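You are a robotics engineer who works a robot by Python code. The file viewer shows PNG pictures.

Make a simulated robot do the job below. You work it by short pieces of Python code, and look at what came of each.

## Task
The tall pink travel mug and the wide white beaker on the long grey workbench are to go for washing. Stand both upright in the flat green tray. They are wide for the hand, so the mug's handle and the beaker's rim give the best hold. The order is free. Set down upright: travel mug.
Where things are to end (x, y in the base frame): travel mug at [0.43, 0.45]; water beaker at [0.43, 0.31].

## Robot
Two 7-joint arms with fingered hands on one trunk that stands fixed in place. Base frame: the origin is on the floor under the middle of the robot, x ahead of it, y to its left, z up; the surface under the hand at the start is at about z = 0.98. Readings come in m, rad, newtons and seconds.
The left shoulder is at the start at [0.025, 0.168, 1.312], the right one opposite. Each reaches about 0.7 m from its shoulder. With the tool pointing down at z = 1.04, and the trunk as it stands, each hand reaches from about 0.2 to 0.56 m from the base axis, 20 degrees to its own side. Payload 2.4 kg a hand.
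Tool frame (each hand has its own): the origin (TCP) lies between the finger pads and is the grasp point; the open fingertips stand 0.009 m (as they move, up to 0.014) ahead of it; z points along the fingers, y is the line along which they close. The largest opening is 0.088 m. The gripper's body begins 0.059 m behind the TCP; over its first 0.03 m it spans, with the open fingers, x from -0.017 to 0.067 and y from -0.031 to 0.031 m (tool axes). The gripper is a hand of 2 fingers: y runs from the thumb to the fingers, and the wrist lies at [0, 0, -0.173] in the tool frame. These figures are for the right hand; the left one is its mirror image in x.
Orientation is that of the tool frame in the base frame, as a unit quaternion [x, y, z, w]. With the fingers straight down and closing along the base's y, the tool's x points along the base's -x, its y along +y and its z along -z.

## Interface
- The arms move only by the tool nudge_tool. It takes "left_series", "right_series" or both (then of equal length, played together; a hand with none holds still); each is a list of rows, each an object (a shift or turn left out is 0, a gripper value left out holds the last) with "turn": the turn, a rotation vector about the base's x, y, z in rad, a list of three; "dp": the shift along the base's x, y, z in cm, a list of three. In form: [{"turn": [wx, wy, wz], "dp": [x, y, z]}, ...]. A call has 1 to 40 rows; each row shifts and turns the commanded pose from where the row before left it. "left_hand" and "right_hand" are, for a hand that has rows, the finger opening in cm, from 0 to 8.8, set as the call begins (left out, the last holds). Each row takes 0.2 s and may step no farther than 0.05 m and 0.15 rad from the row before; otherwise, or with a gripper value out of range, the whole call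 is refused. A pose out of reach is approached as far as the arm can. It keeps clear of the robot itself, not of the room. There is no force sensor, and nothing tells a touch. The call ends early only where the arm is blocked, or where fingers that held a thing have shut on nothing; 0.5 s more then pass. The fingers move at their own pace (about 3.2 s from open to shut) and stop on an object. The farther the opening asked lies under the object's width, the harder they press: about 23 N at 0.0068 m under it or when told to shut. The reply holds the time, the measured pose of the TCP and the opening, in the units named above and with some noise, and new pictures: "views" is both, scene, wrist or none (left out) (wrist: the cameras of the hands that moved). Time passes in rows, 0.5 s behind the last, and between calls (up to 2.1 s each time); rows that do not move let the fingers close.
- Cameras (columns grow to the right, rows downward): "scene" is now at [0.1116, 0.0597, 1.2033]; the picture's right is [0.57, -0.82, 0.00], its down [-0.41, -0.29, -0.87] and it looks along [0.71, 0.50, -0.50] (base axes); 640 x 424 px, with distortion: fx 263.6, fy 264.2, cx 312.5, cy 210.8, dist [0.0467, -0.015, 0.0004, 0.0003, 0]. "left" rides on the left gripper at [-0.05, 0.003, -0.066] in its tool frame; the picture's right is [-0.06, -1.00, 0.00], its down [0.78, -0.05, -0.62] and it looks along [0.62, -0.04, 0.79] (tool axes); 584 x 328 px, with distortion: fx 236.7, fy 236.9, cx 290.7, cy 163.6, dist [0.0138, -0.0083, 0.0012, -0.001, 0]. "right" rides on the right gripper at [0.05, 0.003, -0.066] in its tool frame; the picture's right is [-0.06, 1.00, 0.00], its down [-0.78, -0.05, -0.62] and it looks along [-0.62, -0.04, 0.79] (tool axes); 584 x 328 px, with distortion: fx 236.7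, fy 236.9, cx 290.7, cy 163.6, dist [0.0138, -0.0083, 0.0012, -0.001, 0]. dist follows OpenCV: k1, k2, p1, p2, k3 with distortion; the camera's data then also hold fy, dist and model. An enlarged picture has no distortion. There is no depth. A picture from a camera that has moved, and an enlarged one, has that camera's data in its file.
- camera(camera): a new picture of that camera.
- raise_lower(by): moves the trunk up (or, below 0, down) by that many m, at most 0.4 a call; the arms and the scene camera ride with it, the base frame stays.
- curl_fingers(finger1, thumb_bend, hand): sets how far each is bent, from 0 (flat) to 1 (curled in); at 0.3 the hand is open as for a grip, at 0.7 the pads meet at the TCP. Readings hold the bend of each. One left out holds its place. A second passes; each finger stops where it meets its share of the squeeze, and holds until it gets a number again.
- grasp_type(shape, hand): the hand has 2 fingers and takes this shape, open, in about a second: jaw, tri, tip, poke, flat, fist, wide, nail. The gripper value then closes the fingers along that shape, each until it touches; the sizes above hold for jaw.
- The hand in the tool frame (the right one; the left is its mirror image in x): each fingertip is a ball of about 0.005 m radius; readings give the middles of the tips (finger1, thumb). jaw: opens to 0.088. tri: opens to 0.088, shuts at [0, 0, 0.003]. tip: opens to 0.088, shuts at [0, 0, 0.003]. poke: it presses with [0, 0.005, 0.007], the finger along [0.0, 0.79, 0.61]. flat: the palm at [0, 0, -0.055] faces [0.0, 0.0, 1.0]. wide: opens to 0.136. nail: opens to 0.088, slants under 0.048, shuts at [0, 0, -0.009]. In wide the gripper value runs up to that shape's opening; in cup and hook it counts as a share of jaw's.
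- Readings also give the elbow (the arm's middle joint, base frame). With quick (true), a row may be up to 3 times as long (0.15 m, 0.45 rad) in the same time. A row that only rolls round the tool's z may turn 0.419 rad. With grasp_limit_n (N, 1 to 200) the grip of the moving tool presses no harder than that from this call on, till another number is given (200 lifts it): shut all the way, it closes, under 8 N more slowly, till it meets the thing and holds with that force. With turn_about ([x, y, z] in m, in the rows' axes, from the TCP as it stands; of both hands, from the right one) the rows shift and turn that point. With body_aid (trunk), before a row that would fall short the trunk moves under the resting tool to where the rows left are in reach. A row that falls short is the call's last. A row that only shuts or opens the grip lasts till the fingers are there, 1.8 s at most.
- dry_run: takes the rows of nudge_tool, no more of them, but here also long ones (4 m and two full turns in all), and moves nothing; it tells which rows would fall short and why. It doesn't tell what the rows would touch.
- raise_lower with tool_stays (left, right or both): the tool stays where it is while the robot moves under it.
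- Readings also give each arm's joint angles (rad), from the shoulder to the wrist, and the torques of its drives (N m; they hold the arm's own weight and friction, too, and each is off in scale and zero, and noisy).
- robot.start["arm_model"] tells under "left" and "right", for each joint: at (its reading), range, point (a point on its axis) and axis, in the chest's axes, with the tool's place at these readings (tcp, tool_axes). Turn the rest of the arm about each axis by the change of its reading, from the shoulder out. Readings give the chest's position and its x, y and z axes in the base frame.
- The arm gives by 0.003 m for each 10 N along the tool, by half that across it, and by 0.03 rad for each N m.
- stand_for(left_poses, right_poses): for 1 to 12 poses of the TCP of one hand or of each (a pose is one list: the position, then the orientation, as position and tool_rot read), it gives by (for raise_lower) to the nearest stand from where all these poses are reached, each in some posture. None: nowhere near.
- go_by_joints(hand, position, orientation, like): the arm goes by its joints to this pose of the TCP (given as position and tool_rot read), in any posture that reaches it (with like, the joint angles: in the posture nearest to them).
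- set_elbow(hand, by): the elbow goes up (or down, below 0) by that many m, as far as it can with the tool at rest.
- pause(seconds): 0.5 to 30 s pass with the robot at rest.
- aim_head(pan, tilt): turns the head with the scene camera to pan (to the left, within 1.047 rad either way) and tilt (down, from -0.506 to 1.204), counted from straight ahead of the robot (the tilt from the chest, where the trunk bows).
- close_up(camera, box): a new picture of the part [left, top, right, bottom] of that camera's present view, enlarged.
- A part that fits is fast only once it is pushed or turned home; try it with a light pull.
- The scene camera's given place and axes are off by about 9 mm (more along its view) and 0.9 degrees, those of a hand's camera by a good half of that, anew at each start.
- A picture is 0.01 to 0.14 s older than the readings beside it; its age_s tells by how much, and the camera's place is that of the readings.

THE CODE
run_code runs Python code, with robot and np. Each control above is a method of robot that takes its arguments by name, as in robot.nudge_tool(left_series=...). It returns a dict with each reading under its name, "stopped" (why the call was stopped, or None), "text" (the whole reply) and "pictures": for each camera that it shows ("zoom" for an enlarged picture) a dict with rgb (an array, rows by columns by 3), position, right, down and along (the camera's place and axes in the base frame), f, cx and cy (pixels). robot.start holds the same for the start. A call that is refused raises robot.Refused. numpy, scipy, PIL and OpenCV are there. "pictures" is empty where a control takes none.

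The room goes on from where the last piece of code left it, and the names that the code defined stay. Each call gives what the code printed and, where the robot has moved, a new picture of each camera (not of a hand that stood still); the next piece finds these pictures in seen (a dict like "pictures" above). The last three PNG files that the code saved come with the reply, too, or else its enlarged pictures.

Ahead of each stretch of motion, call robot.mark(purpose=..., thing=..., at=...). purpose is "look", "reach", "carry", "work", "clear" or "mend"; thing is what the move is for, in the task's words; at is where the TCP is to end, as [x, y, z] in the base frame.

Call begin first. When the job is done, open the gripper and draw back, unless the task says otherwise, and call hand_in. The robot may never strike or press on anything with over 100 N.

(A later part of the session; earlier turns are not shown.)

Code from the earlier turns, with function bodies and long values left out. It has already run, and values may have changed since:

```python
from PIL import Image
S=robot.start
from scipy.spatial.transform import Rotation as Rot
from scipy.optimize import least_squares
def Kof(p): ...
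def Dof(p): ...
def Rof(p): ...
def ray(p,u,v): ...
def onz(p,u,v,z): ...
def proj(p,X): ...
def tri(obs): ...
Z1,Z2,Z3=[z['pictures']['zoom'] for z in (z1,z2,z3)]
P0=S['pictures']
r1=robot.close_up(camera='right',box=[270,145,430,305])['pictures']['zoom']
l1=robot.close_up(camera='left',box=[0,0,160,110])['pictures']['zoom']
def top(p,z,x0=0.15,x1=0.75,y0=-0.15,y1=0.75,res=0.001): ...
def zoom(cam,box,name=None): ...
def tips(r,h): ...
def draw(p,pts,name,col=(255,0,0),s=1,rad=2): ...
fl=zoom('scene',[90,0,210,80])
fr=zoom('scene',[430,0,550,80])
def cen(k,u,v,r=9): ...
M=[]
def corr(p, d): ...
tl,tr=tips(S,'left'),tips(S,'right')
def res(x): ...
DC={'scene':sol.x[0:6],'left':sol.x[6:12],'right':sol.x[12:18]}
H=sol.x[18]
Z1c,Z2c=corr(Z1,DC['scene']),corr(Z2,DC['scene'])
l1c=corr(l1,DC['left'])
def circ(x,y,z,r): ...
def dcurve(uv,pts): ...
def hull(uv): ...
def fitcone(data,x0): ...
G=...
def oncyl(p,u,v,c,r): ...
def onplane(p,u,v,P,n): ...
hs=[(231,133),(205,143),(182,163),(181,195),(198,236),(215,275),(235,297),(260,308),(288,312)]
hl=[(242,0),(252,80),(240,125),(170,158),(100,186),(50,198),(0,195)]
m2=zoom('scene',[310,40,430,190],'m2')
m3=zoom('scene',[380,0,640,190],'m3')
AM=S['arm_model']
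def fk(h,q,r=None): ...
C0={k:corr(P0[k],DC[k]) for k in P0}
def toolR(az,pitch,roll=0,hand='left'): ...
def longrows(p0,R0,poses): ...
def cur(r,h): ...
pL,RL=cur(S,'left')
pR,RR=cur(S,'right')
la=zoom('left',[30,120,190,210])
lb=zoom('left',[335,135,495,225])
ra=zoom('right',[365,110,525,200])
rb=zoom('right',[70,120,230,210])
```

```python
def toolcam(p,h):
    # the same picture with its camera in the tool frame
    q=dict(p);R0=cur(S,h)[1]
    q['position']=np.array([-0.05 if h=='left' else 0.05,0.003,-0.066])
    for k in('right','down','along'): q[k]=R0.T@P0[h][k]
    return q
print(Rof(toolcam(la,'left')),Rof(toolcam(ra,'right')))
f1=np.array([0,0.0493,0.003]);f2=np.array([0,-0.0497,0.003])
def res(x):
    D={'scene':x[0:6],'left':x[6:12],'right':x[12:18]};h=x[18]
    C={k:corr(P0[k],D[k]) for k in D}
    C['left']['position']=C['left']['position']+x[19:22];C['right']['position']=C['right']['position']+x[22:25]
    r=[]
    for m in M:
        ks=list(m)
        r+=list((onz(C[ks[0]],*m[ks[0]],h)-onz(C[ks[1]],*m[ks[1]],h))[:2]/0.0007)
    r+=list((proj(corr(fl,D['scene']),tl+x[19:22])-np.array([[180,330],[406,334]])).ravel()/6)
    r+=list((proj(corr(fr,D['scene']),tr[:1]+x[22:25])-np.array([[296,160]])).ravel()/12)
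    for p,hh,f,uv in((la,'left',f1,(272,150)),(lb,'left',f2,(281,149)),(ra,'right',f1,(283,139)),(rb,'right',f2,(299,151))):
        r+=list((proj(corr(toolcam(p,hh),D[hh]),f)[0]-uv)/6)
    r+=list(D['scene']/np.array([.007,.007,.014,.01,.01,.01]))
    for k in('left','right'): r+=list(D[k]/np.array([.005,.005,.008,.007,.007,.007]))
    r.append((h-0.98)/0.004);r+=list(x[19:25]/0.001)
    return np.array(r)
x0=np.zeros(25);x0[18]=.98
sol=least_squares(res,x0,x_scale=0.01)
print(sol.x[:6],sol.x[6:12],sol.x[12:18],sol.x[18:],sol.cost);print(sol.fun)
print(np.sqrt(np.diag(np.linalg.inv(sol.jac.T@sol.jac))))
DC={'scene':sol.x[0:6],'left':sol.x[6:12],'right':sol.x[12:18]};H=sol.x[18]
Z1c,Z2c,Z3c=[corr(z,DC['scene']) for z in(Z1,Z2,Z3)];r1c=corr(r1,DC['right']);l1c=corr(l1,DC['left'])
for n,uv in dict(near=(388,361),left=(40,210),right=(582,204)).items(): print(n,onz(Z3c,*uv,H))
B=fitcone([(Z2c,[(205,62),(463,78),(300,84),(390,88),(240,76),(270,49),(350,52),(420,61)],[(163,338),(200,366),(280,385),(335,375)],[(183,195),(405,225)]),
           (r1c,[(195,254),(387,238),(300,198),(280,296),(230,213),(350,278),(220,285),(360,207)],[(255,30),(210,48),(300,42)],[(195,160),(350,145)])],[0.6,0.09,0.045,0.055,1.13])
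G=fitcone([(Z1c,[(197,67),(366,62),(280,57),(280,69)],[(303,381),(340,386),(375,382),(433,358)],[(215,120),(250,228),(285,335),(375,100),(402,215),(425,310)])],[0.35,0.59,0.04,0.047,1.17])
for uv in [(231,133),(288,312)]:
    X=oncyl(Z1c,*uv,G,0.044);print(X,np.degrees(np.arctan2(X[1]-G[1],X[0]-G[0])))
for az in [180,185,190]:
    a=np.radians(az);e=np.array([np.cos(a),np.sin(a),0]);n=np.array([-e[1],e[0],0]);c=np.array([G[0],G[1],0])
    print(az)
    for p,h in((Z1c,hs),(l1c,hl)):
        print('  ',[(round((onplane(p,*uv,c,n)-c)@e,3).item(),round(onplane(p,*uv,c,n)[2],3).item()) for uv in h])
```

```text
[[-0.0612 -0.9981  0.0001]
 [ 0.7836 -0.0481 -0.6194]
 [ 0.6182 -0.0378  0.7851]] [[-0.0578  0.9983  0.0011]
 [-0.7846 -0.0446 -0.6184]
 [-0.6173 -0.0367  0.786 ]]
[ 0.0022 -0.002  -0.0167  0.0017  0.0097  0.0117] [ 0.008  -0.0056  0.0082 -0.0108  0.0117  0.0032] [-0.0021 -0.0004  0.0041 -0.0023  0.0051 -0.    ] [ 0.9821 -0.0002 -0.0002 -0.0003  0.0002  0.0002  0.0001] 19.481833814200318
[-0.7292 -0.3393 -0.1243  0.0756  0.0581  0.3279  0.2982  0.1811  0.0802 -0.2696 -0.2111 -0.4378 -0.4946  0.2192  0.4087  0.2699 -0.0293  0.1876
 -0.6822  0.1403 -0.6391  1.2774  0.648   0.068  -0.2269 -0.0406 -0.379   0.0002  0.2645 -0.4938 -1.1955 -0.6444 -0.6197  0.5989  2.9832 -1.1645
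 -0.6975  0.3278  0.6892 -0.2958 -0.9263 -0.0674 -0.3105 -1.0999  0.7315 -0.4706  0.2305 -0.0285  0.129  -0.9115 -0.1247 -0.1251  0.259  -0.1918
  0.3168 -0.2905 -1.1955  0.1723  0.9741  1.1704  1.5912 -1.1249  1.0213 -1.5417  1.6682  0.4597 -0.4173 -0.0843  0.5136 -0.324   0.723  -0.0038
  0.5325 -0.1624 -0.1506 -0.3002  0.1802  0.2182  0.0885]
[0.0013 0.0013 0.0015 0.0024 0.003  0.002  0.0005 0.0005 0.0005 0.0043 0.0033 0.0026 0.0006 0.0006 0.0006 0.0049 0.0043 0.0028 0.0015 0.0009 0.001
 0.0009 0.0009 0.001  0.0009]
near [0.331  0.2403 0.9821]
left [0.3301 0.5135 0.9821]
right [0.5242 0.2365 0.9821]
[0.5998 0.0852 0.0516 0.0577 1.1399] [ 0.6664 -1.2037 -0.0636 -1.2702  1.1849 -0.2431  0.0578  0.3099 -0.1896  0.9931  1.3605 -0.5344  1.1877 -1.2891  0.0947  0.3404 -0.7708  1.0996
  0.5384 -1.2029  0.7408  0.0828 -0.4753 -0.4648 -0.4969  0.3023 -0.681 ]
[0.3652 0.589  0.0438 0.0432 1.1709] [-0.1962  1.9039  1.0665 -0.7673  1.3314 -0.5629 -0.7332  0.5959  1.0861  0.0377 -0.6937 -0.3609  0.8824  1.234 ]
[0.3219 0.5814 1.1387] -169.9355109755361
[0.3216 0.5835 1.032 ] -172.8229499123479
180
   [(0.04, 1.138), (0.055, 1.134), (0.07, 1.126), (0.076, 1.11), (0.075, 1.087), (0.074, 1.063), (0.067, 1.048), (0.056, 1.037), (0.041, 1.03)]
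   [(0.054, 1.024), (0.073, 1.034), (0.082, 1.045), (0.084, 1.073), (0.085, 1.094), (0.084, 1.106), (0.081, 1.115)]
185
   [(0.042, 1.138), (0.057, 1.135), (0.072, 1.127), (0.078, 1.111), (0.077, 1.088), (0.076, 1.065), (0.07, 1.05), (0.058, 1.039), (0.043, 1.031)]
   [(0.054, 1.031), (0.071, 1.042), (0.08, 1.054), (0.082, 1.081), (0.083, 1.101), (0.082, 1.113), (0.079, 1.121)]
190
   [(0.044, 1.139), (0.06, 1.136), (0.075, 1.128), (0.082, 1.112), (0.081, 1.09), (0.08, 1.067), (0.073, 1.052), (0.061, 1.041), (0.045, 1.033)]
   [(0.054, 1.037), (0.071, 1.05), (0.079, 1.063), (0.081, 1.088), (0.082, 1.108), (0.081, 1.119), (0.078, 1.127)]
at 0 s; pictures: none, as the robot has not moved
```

```python
def rimpose(C,psi,lean,side,ysign,depth=0.024,zt=1.14,taper=2.2):
    # psi: rim azimuth; lean about the radial axis, fingers toward side*tangent; tool y = ysign*radial
    a=np.radians(psi);e=np.array([np.cos(a),np.sin(a),0]);t=side*np.array([-e[1],e[0],0]);up=np.array([0,0,1.])
    k=np.radians(taper);dn=-up*np.cos(k)-e*np.sin(k);nr=e*np.cos(k)-up*np.sin(k)
    l=np.radians(lean);z=dn*np.cos(l)+t*np.sin(l);y=ysign*nr
    R=np.stack([np.cross(y,z),y,z],1)
    mid=np.array([C[0],C[1],zt])+e*0.0565+dn*depth/2
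    return mid+z*depth/2/np.cos(l),R
for psi,lean in((-150,5),(-120,20),(-105,30),(-97,36),(-93,40),(-90,45)):
    p,R=rimpose(B,psi,lean,1,-1)
    d=robot.dry_run(right_series=longrows(pR,RR,[(p-R[:,2]*.06,R),(p,R)]))
    print('R',psi,lean,d['text'].split('\nright fing')[0])
    print(robot.stand_for(right_poses=[list(p)+list(Rot.from_matrix(R).as_quat())])['text'])
for psi,lean in((172,0),(150,10),(140,15),(130,20)):
  for ys in (1,-1):
    p,R=rimpose(B,psi,lean,-1,ys)
    d=robot.dry_run(left_series=longrows(pL,RL,[(p-R[:,2]*.06,R),(p,R)]))
    print('L',psi,lean,ys,d['text'].split('\nleft fing')[0])
    print(robot.stand_for(left_poses=[list(p)+list(Rot.from_matrix(R).as_quat())])['text'])
```

```text
R -150 5 right hand would fall short: row 1, 2 (row 1: the arm is stretched; short by 0.041 m and 0.209 rad; no clear posture reaches the last pose from here; it does with the tool turned by [0.262, -0.454, 0.052] rad about the base axes; with body_aid the robot looks for a place from which the rows are in reach)
by: None
R -120 20 right hand would fall short: row 1, 2 (row 1: the arm is stretched; short by 0.006 m and 0.017 rad; no clear posture reaches the last pose from here; it does with the tool turned by [0.419, -0.244, 0.175] rad about the base axes; with body_aid the robot looks for a place from which the rows are in reach)
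by: None
R -105 30 right hand would fall short: row 2 (row 2: the arm is stretched; short by 0.005 m and 0.0 rad; the last pose is in reach with the trunk moved by -0.05 m; with body_aid the robot looks for a place from which the rows are in reach)
by: None
R -97 36 every row is in reach
by: None
R -93 40 every row is in reach
by: None
R -90 45 every row is in reach
by: None
L 172 0 1 left hand would fall short: row 1, 2 (row 1: joint 1, 2 at its end (1 is at the shoulder); short by 0.107 m and 0.349 rad; another posture of the arm reaches the last pose; with body_aid the robot looks for a place from which the rows are in reach)
by: None
L 172 0 -1 every row is in reach
by: None
L 150 10 1 left hand would fall short: row 1, 2 (row 1: joint 1, 2 at its end (1 is at the shoulder); short by 0.097 m and 0.262 rad; another posture of the arm reaches the last pose; with body_aid the robot looks for a place from which the rows are in reach)
by: None
L 150 10 -1 left hand would fall short: row 1, 2 (row 1: joint 7 at its end (1 is at the shoulder); short by 0.014 m and 0.07 rad; another posture of the arm reaches the last pose; with body_aid the robot looks for a place from which the rows are in reach)
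by: None
L 140 15 1 left hand would fall short: row 1, 2 (row 1: joint 1, 2 at its end (1 is at the shoulder); short by 0.091 m and 0.209 rad; another posture of the arm reaches the last pose; with body_aid the robot looks for a place from which the rows are in reach)
by: None
L 140 15 -1 left hand would fall short: row 1, 2 (row 1: joint 7 at its end (1 is at the shoulder); short by 0.024 m and 0.14 rad; another posture of the arm reaches the last pose; with body_aid the robot looks for a place from which the rows are in reach)
by: None
L 130 20 1 left hand would fall short: row 1, 2 (row 1: joint 1, 2 at its end (1 is at the shoulder); short by 0.078 m and 0.157 rad; another posture of the arm reaches the last pose; with body_aid the robot looks for a place from which the rows are in reach)
by: -0.1
L 130 20 -1 left hand would fall short: row 1, 2 (row 1: joint 7 at its end (1 is at the shoulder); short by 0.036 m and 0.227 rad; another posture of the arm reaches the last pose; with body_aid the robot looks for a place from which the rows are in reach)
by: -0.1
at 0 s; pictures: scene
```

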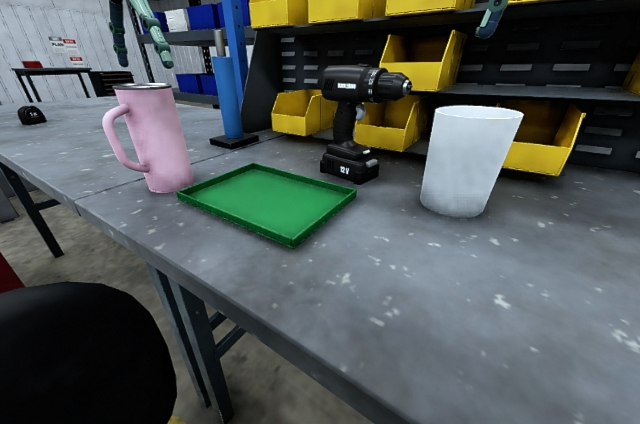

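```python
def mugpose(C,az,z=1.103,pitch=30,roll=-16,ins=0.008,rad=0.080):
    a=np.radians(az);bar=np.array([C[0]+rad*np.cos(a),C[1]+rad*np.sin(a),z]);R=toolR(az-90,pitch,roll)
    return bar+R[:,2]*ins,R
U=np.array([0,0,1.])
g,Rg=mugpose(G,189)
for azp in (150,165):
  pp,Rp=mugpose([.43,.45],azp,1.106)
  for psi,lean in((165,4),(150,10)):
    b,Rb=rimpose(B,psi,lean,-1,1);bp,Rbp=rimpose([.43,.31],psi+25,lean,-1,1)
    seq=[(g-Rg[:,2]*.06,Rg),(g,Rg),(g+U*.05,Rg),(pp+U*.05,Rp),(pp,Rp),(pp-Rp[:,2]*.06,Rp),(b-Rb[:,2]*.06,Rb),(b,Rb),(b+U*.05,Rb),(b+[-.1,.04,.05],Rb),(bp+U*.05,Rbp),(bp,Rbp),(bp+U*.1,Rbp)]
    for mv in (0,-12):
        rows=longrows(pL,RL,seq);rr=[{'dp':[0,0,0]} for _ in rows];rr[5]={'dp':[mv/3,mv,0]}
        d=robot.dry_run(left_series=rows,right_series=rr) if mv else robot.dry_run(left_series=rows)
        print(azp,psi,mv,d['text'].split('\nleft fing')[0])
print(d.keys())
```

```text
150 165 0 left hand would fall short: row 7, 8, 9, 10 (row 7: joint 1, 2 at its end (1 is at the shoulder); short by 0.123 m and 0.279 rad; another posture of the arm reaches the last pose; with body_aid the robot looks for a place from which the rows are in reach)
150 165 -12 left hand would fall short: row 7, 8, 9, 10 (row 7: joint 1, 2 at its end (1 is at the shoulder); short by 0.123 m and 0.279 rad; another posture of the arm reaches the last pose; with body_aid the robot looks for a place from which the rows are in reach)
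150 150 0 left hand would fall short: row 7, 8, 9, 10 (row 7: joint 1, 2 at its end (1 is at the shoulder); short by 0.114 m and 0.262 rad; another posture of the arm reaches the last pose; with body_aid the robot looks for a place from which the rows are in reach)
150 150 -12 left hand would fall short: row 7, 8, 9, 10 (row 7: joint 1, 2 at its end (1 is at the shoulder); short by 0.113 m and 0.262 rad; another posture of the arm reaches the last pose; with body_aid the robot looks for a place from which the rows are in reach)
165 165 0 every row is in reach
165 165 -12 every row is in reach
165 150 0 every row is in reach
165 150 -12 every row is in reach
dict_keys(['stopped', 'text', 'every row is in reach', 'left fingertips at the last pose, as now bent (base frame)', 'right fingertips at the last pose, as now bent (base frame)', 'pictures'])
at 0 s; pictures: scene
```

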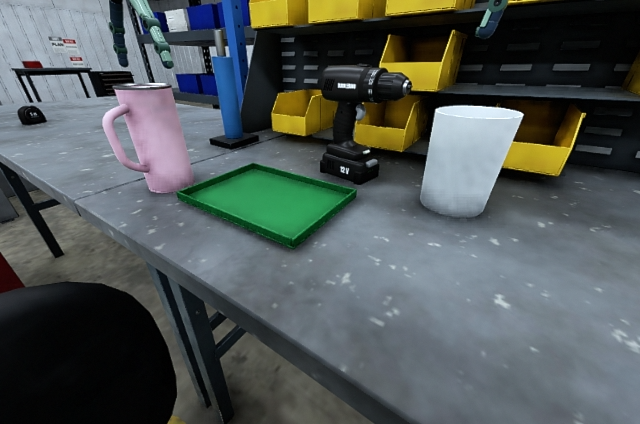

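```python
from scipy.interpolate import PchipInterpolator
from scipy.spatial.transform import Slerp
CMD={'left':(np.array([0.2902,0.4197,1.2104]),RL),'right':(np.array([0.3562,0.0273,1.2312]),RR)}
def plan(h,poses,n=None,v=0.03,w=0.11,nmin=3):
    P=[CMD[h][0]]+[np.array(p,float) for p,_ in poses];Rs=[CMD[h][1]]+[R for _,R in poses]
    L=[max(np.linalg.norm(P[i+1]-P[i])/v,Rot.from_matrix(Rs[i+1]@Rs[i].T).magnitude()/w,1e-3) for i in range(len(poses))]
    s=np.r_[0,np.cumsum(L)];n=n or max(nmin,int(np.ceil(s[-1]))+2)
    wt=np.minimum(1,np.minimum(np.arange(n)+.7,np.arange(n)[::-1]+.7)/2.2);t=np.cumsum(wt)/wt.sum()*s[-1];t=np.clip(t,0,s[-1])
    pp=PchipInterpolator(s,np.array(P))(t);RRs=Slerp(s,Rot.from_matrix(np.array(Rs)))(t).as_matrix()
    return longrows(CMD[h][0],CMD[h][1],list(zip(pp,RRs)))
def report(r,h='left'):
    p,R=cur(r,h)
    print('stopped',r['stopped'],'t',r['time'],'pos',p,'err',p-CMD[h][0],'roterr',Rot.from_matrix(R@CMD[h][1].T).as_rotvec(),'w',r[h+'_gripper_width'])
    print(' q',r[h+'_joint angles'],'tau',r[h+'_joint torques'],'elbow',r[h+'_elbow'],'tips',r[h+'_fingertips'],'chest',r.get('chest position'))
def go(h,poses,grip=None,extra=0,n=None,v=0.03,w=0.11,nmin=3,**kw):
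    rows=plan(h,poses,n,v,w,nmin)+[{'dp':[0,0,0]}]*extra
    a={h+'_series':rows}
    if grip is not None:a[h+'_hand']=grip
    r=robot.nudge_tool(**a,**kw)
    CMD[h]=(np.array(poses[-1][0],float),poses[-1][1]);report(r,h)
    if r['stopped']: print(r['text'])
    return r
robot.mark(purpose='reach',thing='travel mug',at=g.tolist())
r=go('left',[(g-Rg[:,2]*.055,Rg)],grip=3.5,w=0.135)
print(r['text'])
```

```text
stopped None t 4.8 pos [0.2925 0.5364 1.1262] err [-0.0001  0.0001 -0.0003] roterr [0.0019 0.0005 0.0003] w 0.0354
 q [-0.857, 1.895, 0.274, 1.733, -2.323, 1.58, 1.056] tau [4.76, 4.39, 2.15, 0.78, -0.14, 0.26, -0.01] elbow [0.113, 0.4213, 1.3534] tips [[0.0001, 0.0237, 0.0031], [0.0005, -0.0224, 0.0026]] chest [0.0064, 0.0022, 1.321]
time: 4.8
left_position: [0.2925, 0.5364, 1.1262]
left_tool_rot: [0.73, -0.465, -0.332, -0.375]
left_gripper_width: 0.0354
left_shape: jaw
left_bend: [0.54, 0.54]
left_fingertips: [[0.0001, 0.0237, 0.0031], [0.0005, -0.0224, 0.0026]]
left_joint angles: [-0.857, 1.895, 0.274, 1.733, -2.323, 1.58, 1.056]
left_joint torques: [4.76, 4.39, 2.15, 0.78, -0.14, 0.26, -0.01]
left_elbow: [0.113, 0.4213, 1.3534]
right_position: [0.3567, 0.0273, 1.2317]
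right_tool_rot: [0.001, 1.0, 0.0, -0.001]
right_gripper_width: 0.088
right_shape: jaw
right_bend: [0.3, 0.3]
right_fingertips: [[0.0002, 0.0493, 0.0036], [-0.0005, -0.0501, 0.0025]]
right_joint angles: [1.482, 0.195, -1.129, 1.66, 1.492, -1.998, -0.148]
right_joint torques: [9.18, -0.15, 3.5, 0.46, 0.02, 0.0, 0.0]
right_elbow: [0.2932, -0.1961, 1.2947]
left joints allow a turn about the tool's z of: [4.363, -2.094]
trunk travel left (down, up): [-0.541, 0.309]
chest position: [0.0064, 0.0022, 1.321]
chest axes: [[0.9998, -0.0001, -0.0214], [0.0, 1.0, -0.0011], [0.0214, 0.0011, 0.9998]]
head pan, tilt: [0.611, 0.52]
at 5 s; pictures: scene, left
```

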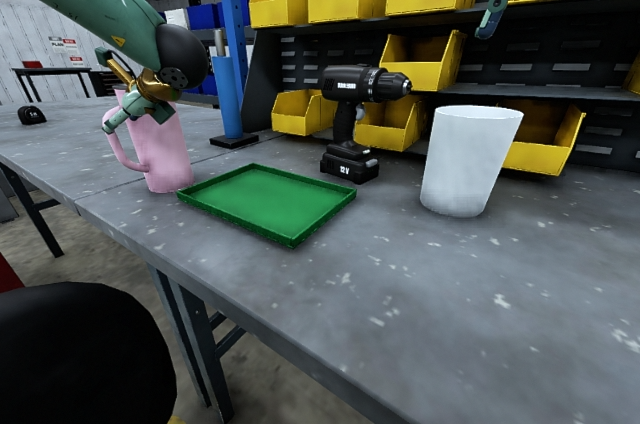

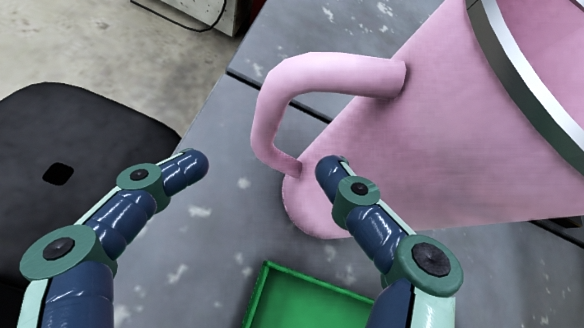

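```python
L2=seen['left'];L2c=corr(L2,DC['left']);r_pre=r
tc=corr(toolcam(L2,'left'),DC['left'])
for uv,xo in(((138,175),-.008),((58,248),-.009),((359,189),-.008),((431,259),-.009),((193,165),0),((331,171),0),((73,179),-.008),((38,255),-.009),((428,192),-.008),((437,262),-.009)):
    print(uv,onplane(tc,*uv,np.array([xo,0,0]),np.array([1.,0,0])))
def handle3(C,az,prof):
    a=np.radians(az);prof=np.array(prof);t=np.linspace(0,len(prof)-1,100)
    u=np.interp(t,np.arange(len(prof)),prof[:,0]);z=np.interp(t,np.arange(len(prof)),prof[:,1])
    return np.stack([C[0]+u*np.cos(a),C[1]+u*np.sin(a),z],1)
prof=[(0.044, 1.139), (0.06, 1.136), (0.075, 1.128), (0.081, 1.112), (0.081, 1.09), (0.08, 1.067), (0.073, 1.052), (0.061, 1.041), (0.045, 1.033)]
draw(L2c,np.vstack([circ(G[0],G[1],G[4],G[3])[::4],circ(G[0],G[1],H,G[2])[::6],handle3(G,189,prof),[[0.3301,0.5135,H+.019]]]),'a',s=2)
zoom('scene',[80,60,230,200],'b')
```

```text
(138, 175) [-0.008   0.0299 -0.0113]
(58, 248) [-0.009   0.0334 -0.032 ]
(359, 189) [-0.008  -0.0257 -0.0132]
(431, 259) [-0.009  -0.0349 -0.0324]
(193, 165) [0.     0.0223 0.003 ]
(331, 171) [ 0.     -0.0222  0.0029]
(73, 179) [-0.008   0.0438 -0.0135]
(38, 255) [-0.009   0.0357 -0.0334]
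(428, 192) [-0.008  -0.0439 -0.0132]
(437, 262) [-0.009  -0.0358 -0.033 ]
at 5 s; pictures: a.png, b.png
```

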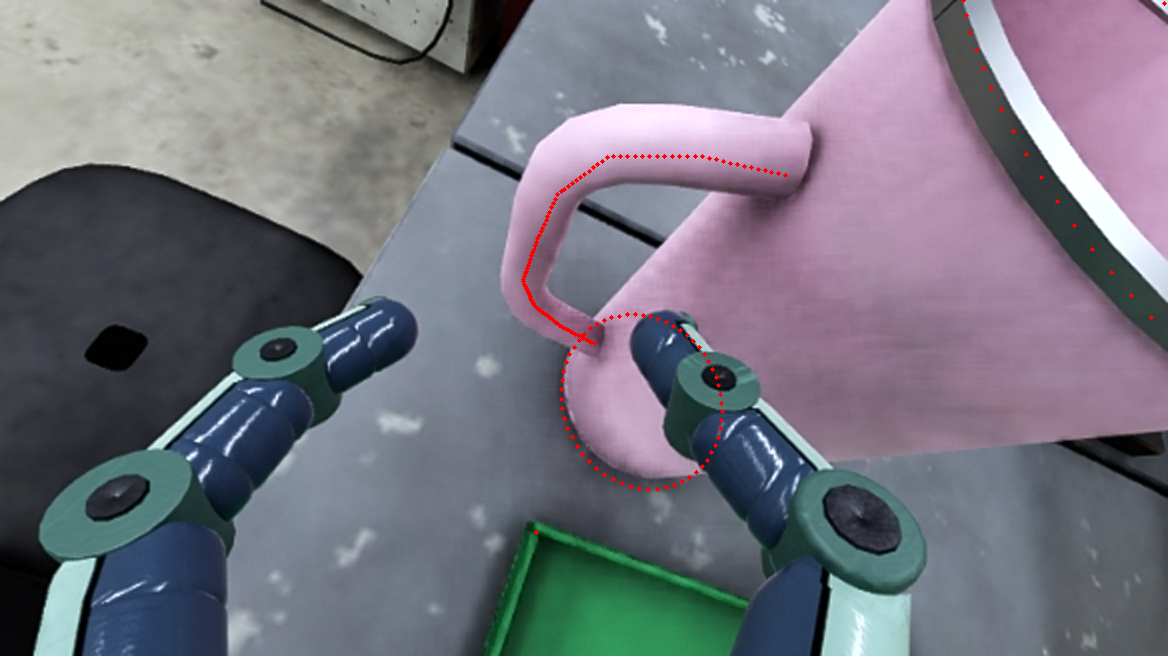

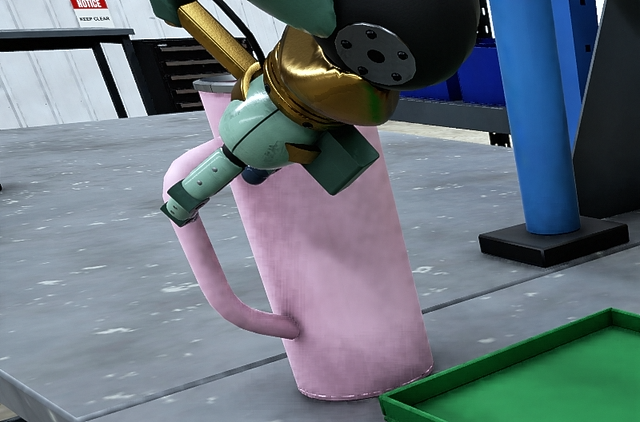

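```python
h2=[(400,79),(370,76),(340,73),(310,73),(295,76),(279,85),(273,100),(267,120),(262,140),(267,153),(283,163),(298,169)]
rim2=[(482.5,0),(492,30),(510,60),(537,96),(583,138)]
base2=[(283,190),(287,212),(300,229),(325,238),(345,237)]
side2=[(445,0),(392,58),(350,100),(300,156),(430,228),(520,221),(583,215)]
def f(x):
    cx,cy,rb,zt,az,rad=x[:6];dz=x[6];ds=x[7:10]
    pr=np.array(prof);pr[:,0]=0.044+(pr[:,0]-0.044)*(rad-0.044)/0.037;pr[:,1]+=dz
    pr=np.vstack([[0.03,pr[0,1]+.003],pr,[0.03,pr[-1,1]-.006]])
    Hn=handle3((cx,cy),az,pr);Zs=dict(Z1c);Zs['position']=Z1c['position']+ds
    r=list(dcurve(proj(L2c,Hn),h2))+list(dcurve(proj(Zs,Hn),hs))+list(dcurve(proj(l1c,Hn),hl)/8)
    r+=list(dcurve(proj(L2c,circ(cx,cy,zt,x[10])),rim2)/2)+list(dcurve(proj(L2c,circ(cx,cy,H,rb)),base2))
    r+=list(dcurve(hull(proj(L2c,np.vstack([circ(cx,cy,H,rb),circ(cx,cy,1.165,rb)]))),side2))
    r+=list(dcurve(proj(Zs,circ(cx,cy,zt,x[10])),[(197,67),(366,62),(280,57),(280,69)]))
    r+=list(dcurve(hull(proj(Zs,np.vstack([circ(cx,cy,H,rb),circ(cx,cy,zt,rb)]))),[(303,381),(340,386),(375,382),(433,358),(215,120),(250,228),(285,335),(375,100),(402,215),(425,310)]))
    r+=list(ds/0.003)
    return np.array(r)
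s=least_squares(f,[G[0],G[1]+.004,.0435,1.171,189,0.081,0,0,0,0,.044],x_scale=[.01]*4+[5]+[.01]*6);print(s.x,s.fun)
G2=s.x[:2];AZ=s.x[4];RAD=s.x[5]
print(mugpose(G2,AZ,ins=0,rad=RAD)[0],mugpose(G,189,ins=0)[0])
pr=np.array(prof);pr[:,0]=0.044+(pr[:,0]-0.044)*(RAD-0.044)/0.037;pr[:,1]+=s.x[6];PROF=pr;MR=s.x[2];MZT=s.x[3];MRT=s.x[10]
draw(L2c,np.vstack([circ(*G2,MZT,MRT)[::4],circ(*G2,H,MR)[::6],handle3(G2,AZ,pr)]),'a',s=2)
```

```text
[  0.3647   0.5937   0.0435   1.1723 191.6889   0.0831   0.001   -0.0013   0.0028   0.001    0.0455] [ 1.9636 -0.6814 -1.3663 -0.6029  1.2477  3.8703 -0.7281 -2.5893 -1.5695  1.8449  1.6462  0.8596 -0.3389  0.0413  0.9237  1.0704 -1.0923 -1.3349
  0.1258  0.5107  1.1559  1.6902  1.1215  0.8612 -0.8707 -0.6043 -0.013   0.1014  0.3193  1.7131  1.2018  0.3741 -3.4444 -1.4914 -0.5903 -0.2162
 -0.7513  3.4367 -0.2845  0.731  -1.1747  0.6609  1.1124 -0.3447 -0.2695 -1.6168  1.3053 -0.1741  0.0181 -1.4878  0.7147  0.8914 -0.8551  1.5317
  0.0756 -1.0601 -0.3067  0.555   0.5907 -0.4216  0.9497  0.3458]
[0.2834 0.5769 1.103 ] [0.2862 0.5765 1.103 ]
at 5 s; pictures: a.png
```

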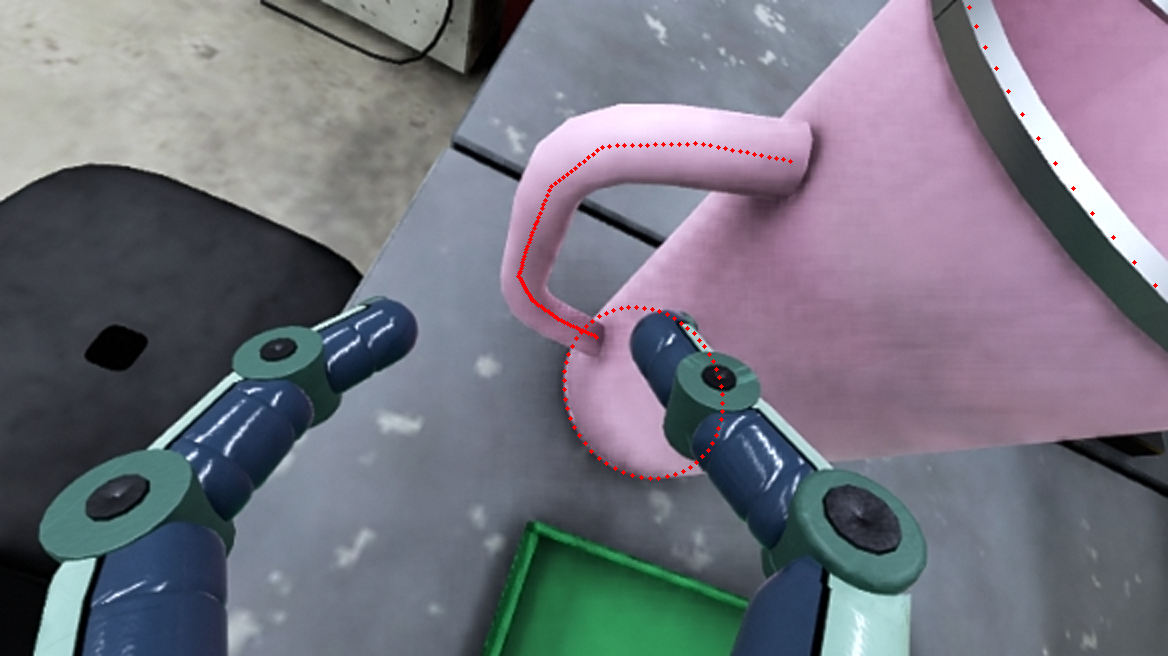

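```python
def mugpose(C,az,z=1.105,pitch=30,beta=18,ins=0.0005,rad=RAD):
    a=np.radians(az);e=np.array([np.cos(a),np.sin(a),0]);n=np.array([e[1],-e[0],0])
    bar=np.array([C[0],C[1],z])+rad*e
    R=Rot.from_rotvec(-n*np.radians(beta)).as_matrix()@toolR(az-90,pitch,0)
    return bar+R[:,2]*ins,R
g,Rg=mugpose(G2,AZ);print(g,Rg, np.degrees(Rot.from_matrix(Rg@CMD['left'][1].T).magnitude()))
assert Rg[2,1]<-0.25
robot.mark(purpose='reach',thing='travel mug',at=g.tolist())
r=go('left',[(g,Rg)],v=0.015)
```

```text
[0.2834 0.5773 1.1048] [[ 0.3634 -0.9313 -0.0242]
 [-0.4354 -0.1927  0.8794]
 [-0.8236 -0.309  -0.4755]] 6.743357634768861
stopped None t 7.3 pos [0.282  0.5776 1.1042] err [-0.0014  0.0003 -0.0006] roterr [-0.0007  0.0011  0.002 ] w 0.0354
 q [-0.813, 1.775, 0.175, 1.672, -2.536, 1.41, 1.044] tau [3.18, 6.01, 2.35, 0.4, -0.05, 0.17, -0.03] elbow [0.0875, 0.4333, 1.334] tips [[0.0001, 0.0237, 0.0031], [0.0005, -0.0224, 0.0026]] chest [0.0063, 0.0023, 1.321]
at 7 s; pictures: scene, left
```

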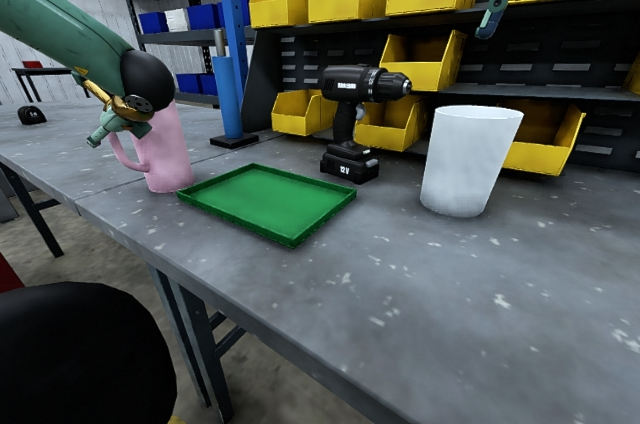

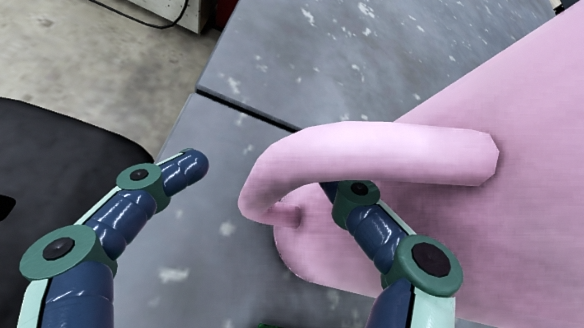

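```python
L3=seen['left'];L3c=corr(L3,DC['left']);r_g=r
def tcp_from_cam(p,r,h='left'):
    R=cur(r,h)[1];return np.array(p['position'])-R@np.array([-0.05 if h=='left' else .05,0.003,-0.066])
print(tcp_from_cam(L3,r),g,tcp_from_cam(L2,r_pre))
print('top attach',tri([(L2c,399,78),(L3c,487,160)]),'low attach',tri([(L2c,298,169),(L3c,296,215)]))
print(handle3(G2,AZ,PROF)[[0,-1]])
draw(L3c,np.vstack([circ(*G2,H,MR)[::6],handle3(G2,AZ,PROF),tips(r,'left')]),'a',s=2)
zb=corr(zoom('scene',[70,100,190,200]),DC['scene']);draw(zb,np.vstack([handle3(G2,AZ,PROF)[::3],tips(r,'left')]),'b',rad=1)
```

```text
[0.2818 0.579  1.1048] [0.2834 0.5773 1.1048] [0.2908 0.5358 1.1262]
top attach (array([0.3213, 0.5835, 1.144 ]), [np.float64(0.0011717550073502274), np.float64(0.0011717550073500392)]) low attach (array([0.3239, 0.5888, 1.0255]), [np.float64(0.0014591992466004436), np.float64(0.0014591992466006563)])
[[0.3216 0.5848 1.14  ]
 [0.3206 0.5846 1.034 ]]
at 7 s; pictures: a.png, b.png
```

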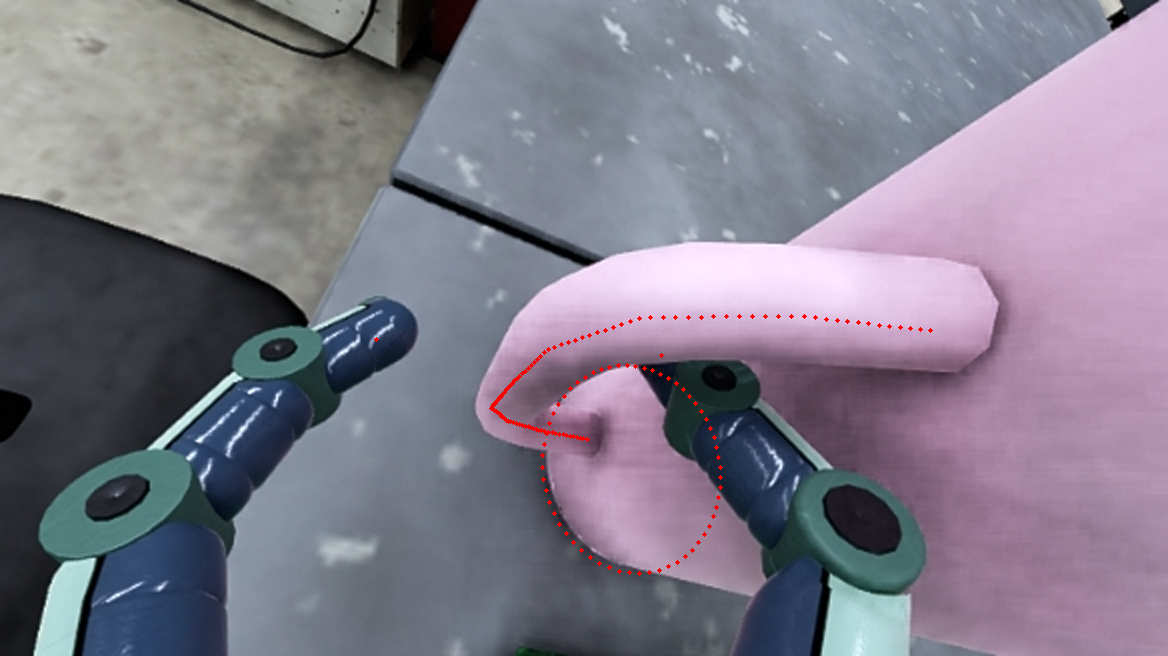

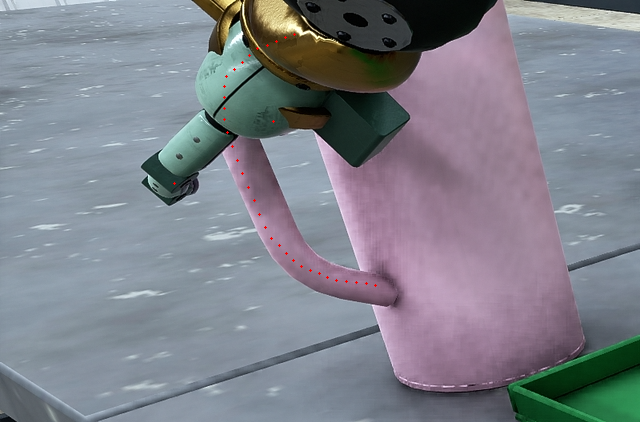

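```python
r=robot.nudge_tool(left_series=[{'dp':[0,0,0]}],left_hand=0);report(r);r_c=r
```

```text
stopped None t 9.8 pos [0.2811 0.5787 1.1034] err [-0.0023  0.0014 -0.0014] roterr [-0.0029  0.0015  0.0035] w 0.0083
 q [-0.805, 1.77, 0.171, 1.677, -2.539, 1.415, 1.038] tau [3.37, 6.17, 2.49, 0.42, -0.16, 0.34, -0.02] elbow [0.086, 0.4298, 1.3333] tips [[0.0002, -0.0045, -0.0015], [-0.0003, -0.0105, 0.0]] chest [0.0064, 0.0024, 1.321]
at 10 s; pictures: scene, left
```

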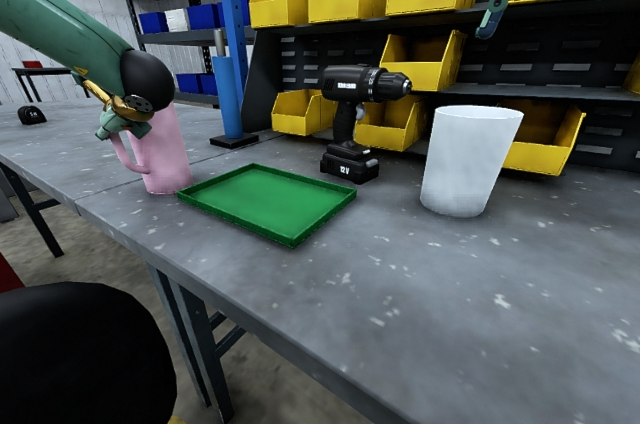

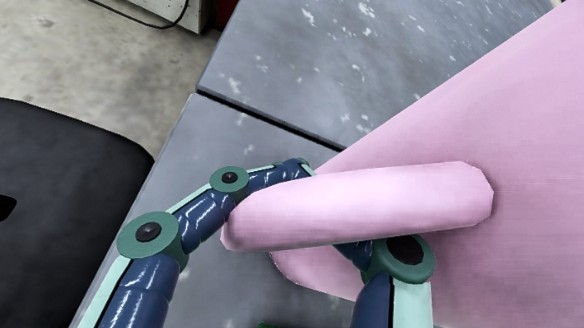

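```python
print(r['text'])
L4=seen['left'];L4c=corr(L4,DC['left'])
draw(L4c,np.vstack([circ(*G2,H,MR)[::6],handle3(G2,AZ,PROF),tips(r,'left')]),'a',s=2)
zb2=corr(zoom('scene',[70,100,190,200]),DC['scene']);draw(zb2,np.vstack([handle3(G2,AZ,PROF)[::3],tips(r,'left')]),'b',rad=1)
zoom('left',[170,130,400,290],'c');
```

```text
time: 9.8
left_position: [0.2811, 0.5787, 1.1034]
left_tool_rot: [0.714, -0.479, -0.298, -0.415]
left_gripper_width: 0.0083
left_shape: jaw
left_bend: [0.78, 0.62]
left_fingertips: [[0.0002, -0.0045, -0.0015], [-0.0003, -0.0105, 0.0]]
left_joint angles: [-0.805, 1.77, 0.171, 1.677, -2.539, 1.415, 1.038]
left_joint torques: [3.37, 6.17, 2.49, 0.42, -0.16, 0.34, -0.02]
left_elbow: [0.086, 0.4298, 1.3333]
right_position: [0.3567, 0.0274, 1.2317]
right_tool_rot: [0.001, 1.0, 0.0, -0.001]
right_gripper_width: 0.088
right_shape: jaw
right_bend: [0.3, 0.3]
right_fingertips: [[0.0002, 0.0493, 0.0036], [-0.0005, -0.0501, 0.0025]]
right_joint angles: [1.48, 0.197, -1.129, 1.66, 1.492, -1.998, -0.148]
right_joint torques: [9.24, 0.01, 3.45, 0.43, -0.01, 0.01, 0.0]
right_elbow: [0.2932, -0.1961, 1.2947]
left joints allow a turn about the tool's z of: [4.538, -2.094]
trunk travel left (down, up): [-0.541, 0.309]
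chest position: [0.0064, 0.0024, 1.321]
chest axes: [[0.9998, 0.0, -0.0214], [0.0, 1.0, -0.0013], [0.0214, 0.0013, 0.9998]]
head pan, tilt: [0.611, 0.52]
at 10 s; pictures: a.png, b.png, c.png
```

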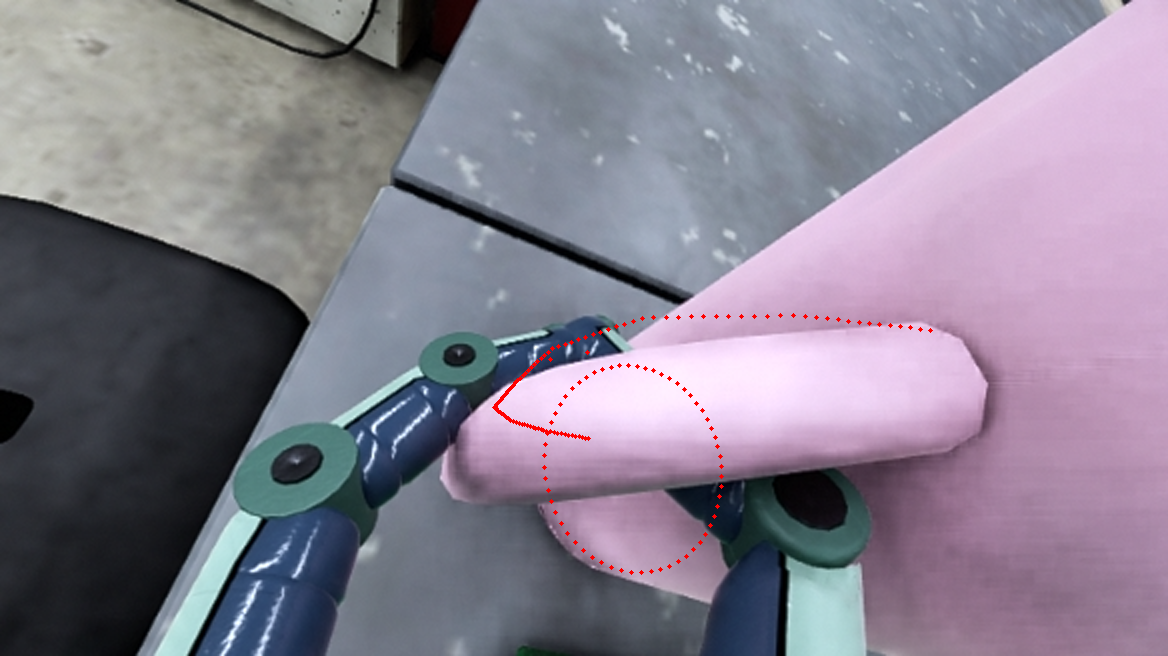

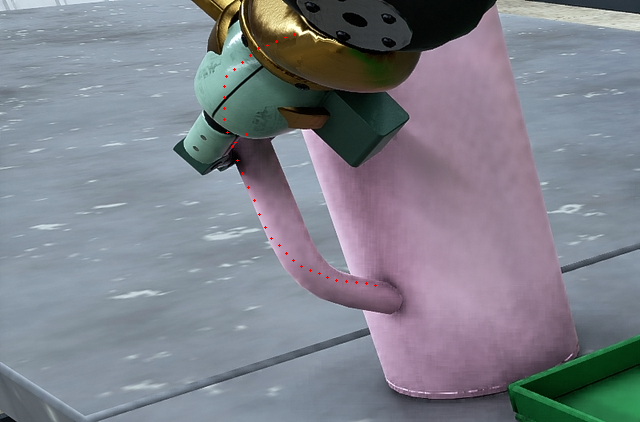

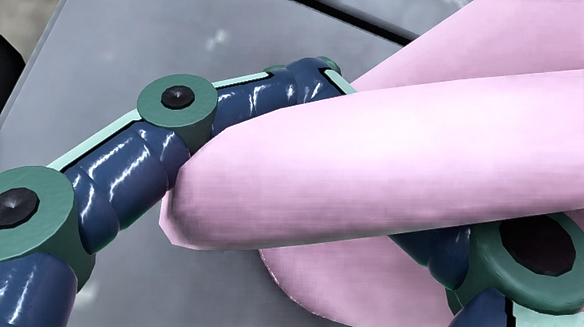

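```python
DS=s.x[7:10].copy()
def sc(p):
    q=corr(p,DC['scene']);q['position']=q['position']+DS;return q
for uv,xo in(((229,177),-.008),((148,232),-.009),((405,250),-.009)):
    print(uv,onplane(tc,*uv,np.array([xo,0,0]),np.array([1.,0,0])))
def segdist(P,Q):
    # distance from points P to polyline Q
    a=Q[:-1];d=Q[1:]-a;t=np.clip(((P[:,None]-a)*d).sum(2)/(d*d).sum(1),0,1)
    return np.linalg.norm(P[:,None]-(a+t[...,None]*d),axis=2).min(1)
def raydist(p,uvs,Q):
    o=np.array(p['position']);return np.array([np.linalg.norm(np.cross(Q-o,ray(p,*uv)),axis=1).min() for uv in uvs])
def dens(Q,n=20): return np.vstack([np.linspace(Q[i],Q[i+1],n,endpoint=False) for i in range(len(Q)-1)]+[Q[-1:]])
def mugT(x): return Rot.from_rotvec([x[3],x[4],0]).as_matrix()@Rot.from_rotvec([0,0,x[5]]).as_matrix(),np.array(x[:3])
def hprof(k):
    zc,u1,h0,u2,h1,u3,h2=k
    return np.array([[0.036,0,zc+h0+.002],[u1,0,zc+h0-.004],[u2,0,zc+h1],[u3,0,zc+h2],[u3,0,zc-h2],[u2,0,zc-h1],[u1,0,zc-h0+.004],[0.036,0,zc-h0-.002]])
hf=lambda L:[((u+.5)/2-.5,(v+.5)/2-.5) for u,v in L]
sil2=hf([(780,119),(700,108),(625,104),(570,118),(540,142),(517,195),(502,270),(515,315),(570,346),(720,193),(650,184),(600,190),(578,205),(560,255),(553,290),(590,315)])
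sil3=hf([(900,254),(790,244),(690,242),(610,257),(545,288),(500,345),(476,410),(500,440),(900,370),(760,362),(640,365),(590,378)])
sil4=hf([(530,372),(630,349),(750,335),(900,322),(470,503),(600,497),(750,477),(900,458),(441,475)])
silS=[(214,124),(180,142),(165,162),(165,190),(185,240),(208,288),(240,314),(275,322),(222,153),(200,167),(195,190),(212,228),(232,275),(248,291),(275,299)]
Z1s=sc(Z1);zb2s=dict(zb2);zb2s['position']=zb2['position']+DS
def sh(p,d):
    q=dict(p);q['position']=p['position']+d;return q
def body(R,t): return np.vstack([circ(0,0,0,MR)[::3],circ(0,0,.185,MR)[::3]])@R.T+t
def f(x):
    Hn=dens(hprof(x[:7]));rt=x[7]
    R0,t0=mugT([x[8],x[9],H,0,0,x[10]]);R1,t1=mugT(x[11:17])
    c2,c3,c4=sh(L2c,x[17:20]),sh(L3c,x[20:23]),sh(L4c,x[23:26])
    A=Hn@R0.T+t0;Bq=Hn@R1.T+t1
    r=list((raydist(c2,sil2,A)-rt)/.0005)+list((raydist(c3,sil3,A)-rt)/.0005)+list((raydist(Z1s,silS,A)-rt)/.001)+list((raydist(c4,sil4,Bq)-rt)/.0005)
    r+=list(dcurve(proj(zb2s,Bq),[(258,160),(275,205),(297,255),(320,280),(355,293),(385,298)])/3)
    r+=list(dcurve(hull(proj(c2,body(R0,t0))),side2+base2))
    r+=list(dcurve(hull(proj(c3,body(R0,t0))),hf([(790,243),(1160,4),(548,470),(570,533),(610,563),(750,597),(920,638)])))
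    r+=list(dcurve(hull(proj(Z1s,body(R0,t0))),[(303,381),(340,386),(375,382),(433,358),(215,120),(250,228),(285,335),(375,100),(402,215),(425,310)])/1.5)
    r+=list(dcurve(hull(proj(c4,body(R1,t1))),hf([(636,344),(800,226),(1130,0),(540,505),(560,543),(600,572),(710,602)])))
    r+=list(dcurve(hull(proj(zb2s,body(R1,t1))),[(307,132),(345,255),(385,380),(400,394),(440,400),(490,396),(575,358),(497,10),(537,175),(577,340)])/2)
    r+=list(x[17:26]/.001)
    return np.array(r)
x0=np.r_[[0.105,0.06,0.054,0.077,0.042,0.083,0.026],0.008,G2,np.radians(AZ),G2[0]-.003,G2[1]-.004,H,0,0,np.radians(AZ+8),np.zeros(9)]
s2=least_squares(f,x0,x_scale=0.01);X=s2.x
print(X[:8],X[8:10],np.degrees(X[10]),X[11:14],np.degrees(X[14:17]),X[17:],s2.cost);print(s2.fun)
HP=hprof(X[:7]);RT=X[7];R1,t1=mugT(X[11:17])
pT=tcp_from_cam(L4,r_c)+X[23:26];RTl=cur(r_c,'left')[1]
print('tcp',pT);print('handle in tool frame\n',((HP@R1.T+t1)-pT)@RTl)
R0,t0=mugT([X[8],X[9],H,0,0,X[10]]);print('before closing\n',((HP@R0.T+t0)-tcp_from_cam(L3,r_g)-X[20:23])@cur(r_g,'left')[1])
```

```text
(229, 177) [-0.008   0.0076 -0.0107]
(148, 232) [-0.009   0.0196 -0.0283]
(405, 250) [-0.009  -0.0305 -0.0307]
[0.106  0.0539 0.0543 0.075  0.0401 0.0794 0.0279 0.0073] [0.365  0.5936] 188.42563165032078 [0.3607 0.5914 0.9808] [ -0.1314  -0.7078 199.4653] [ 0.0012  0.0005  0.0031 -0.0001 -0.0004  0.0042 -0.0002  0.001   0.0012] 180.06766338131416
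[-2.5593 -0.8322  0.3357  1.3724  2.6308  2.8565 -1.9275 -0.6181  1.8319  1.6763 -0.4885 -0.8005 -3.4386  0.4752  0.0227 -2.9728  0.5814  1.1994
  1.0611 -1.0133 -0.6494 -0.4527 -3.5864  1.4777 -1.0984 -0.4395  1.5802  1.4997 -2.1258  0.3696 -0.1973  0.2351 -0.1468 -2.3282 -2.0009  0.5951
  0.6083 -0.9012 -1.5796 -0.1986  1.1998  1.6553 -1.0886  1.7653  0.7579  0.6107  0.2203  0.4653  1.6464  0.8117  0.2019 -1.2552  0.4245  0.4824
 -0.422  -2.3864 -0.5428  1.0201  1.5227  2.1219 -0.0984  1.3395  1.5833  0.3454  0.5743  3.3617  2.725   1.9917  1.1564  0.3735 -1.5729 -4.0579
  3.7425  2.554   1.9842 -2.5611 -8.5303 -1.2225  0.4072  0.5791 -0.4153  0.6815 -0.2682 -1.0044  0.0881  0.6434  0.6514  1.6443 -0.7337 -0.7988
  1.4508  0.9784  0.7027 -4.0456  2.6572 -0.2246 -2.5027 -0.599   0.3701  0.1845  1.1235 -0.9316  0.4348  1.8011  1.1556  0.5468  3.0997 -0.0934
 -0.3526  4.1589 -0.1809  0.951   1.245 ]
tcp [0.2811 0.5795 1.1064]
handle in tool frame
 [[-0.0142 -0.0519 -0.0183]
 [-0.0126 -0.0332 -0.0201]
 [-0.0081 -0.0102 -0.0208]
 [ 0.0012 -0.0024 -0.0161]
 [ 0.0474  0.0141  0.0104]
 [ 0.0583  0.0135  0.0174]
 [ 0.0708 -0.0034  0.0277]
 [ 0.0791 -0.0186  0.0353]]
before closing
 [[-0.0162 -0.0572 -0.0097]
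 [-0.0165 -0.0383 -0.0087]
 [-0.0143 -0.0152 -0.0059]
 [-0.0056 -0.0072 -0.0006]
 [ 0.0404  0.01    0.026 ]
 [ 0.0517  0.0095  0.0322]
 [ 0.0664 -0.0073  0.0393]
 [ 0.0766 -0.0225  0.044 ]]
at 10 s; pictures: none, as the robot has not moved
```

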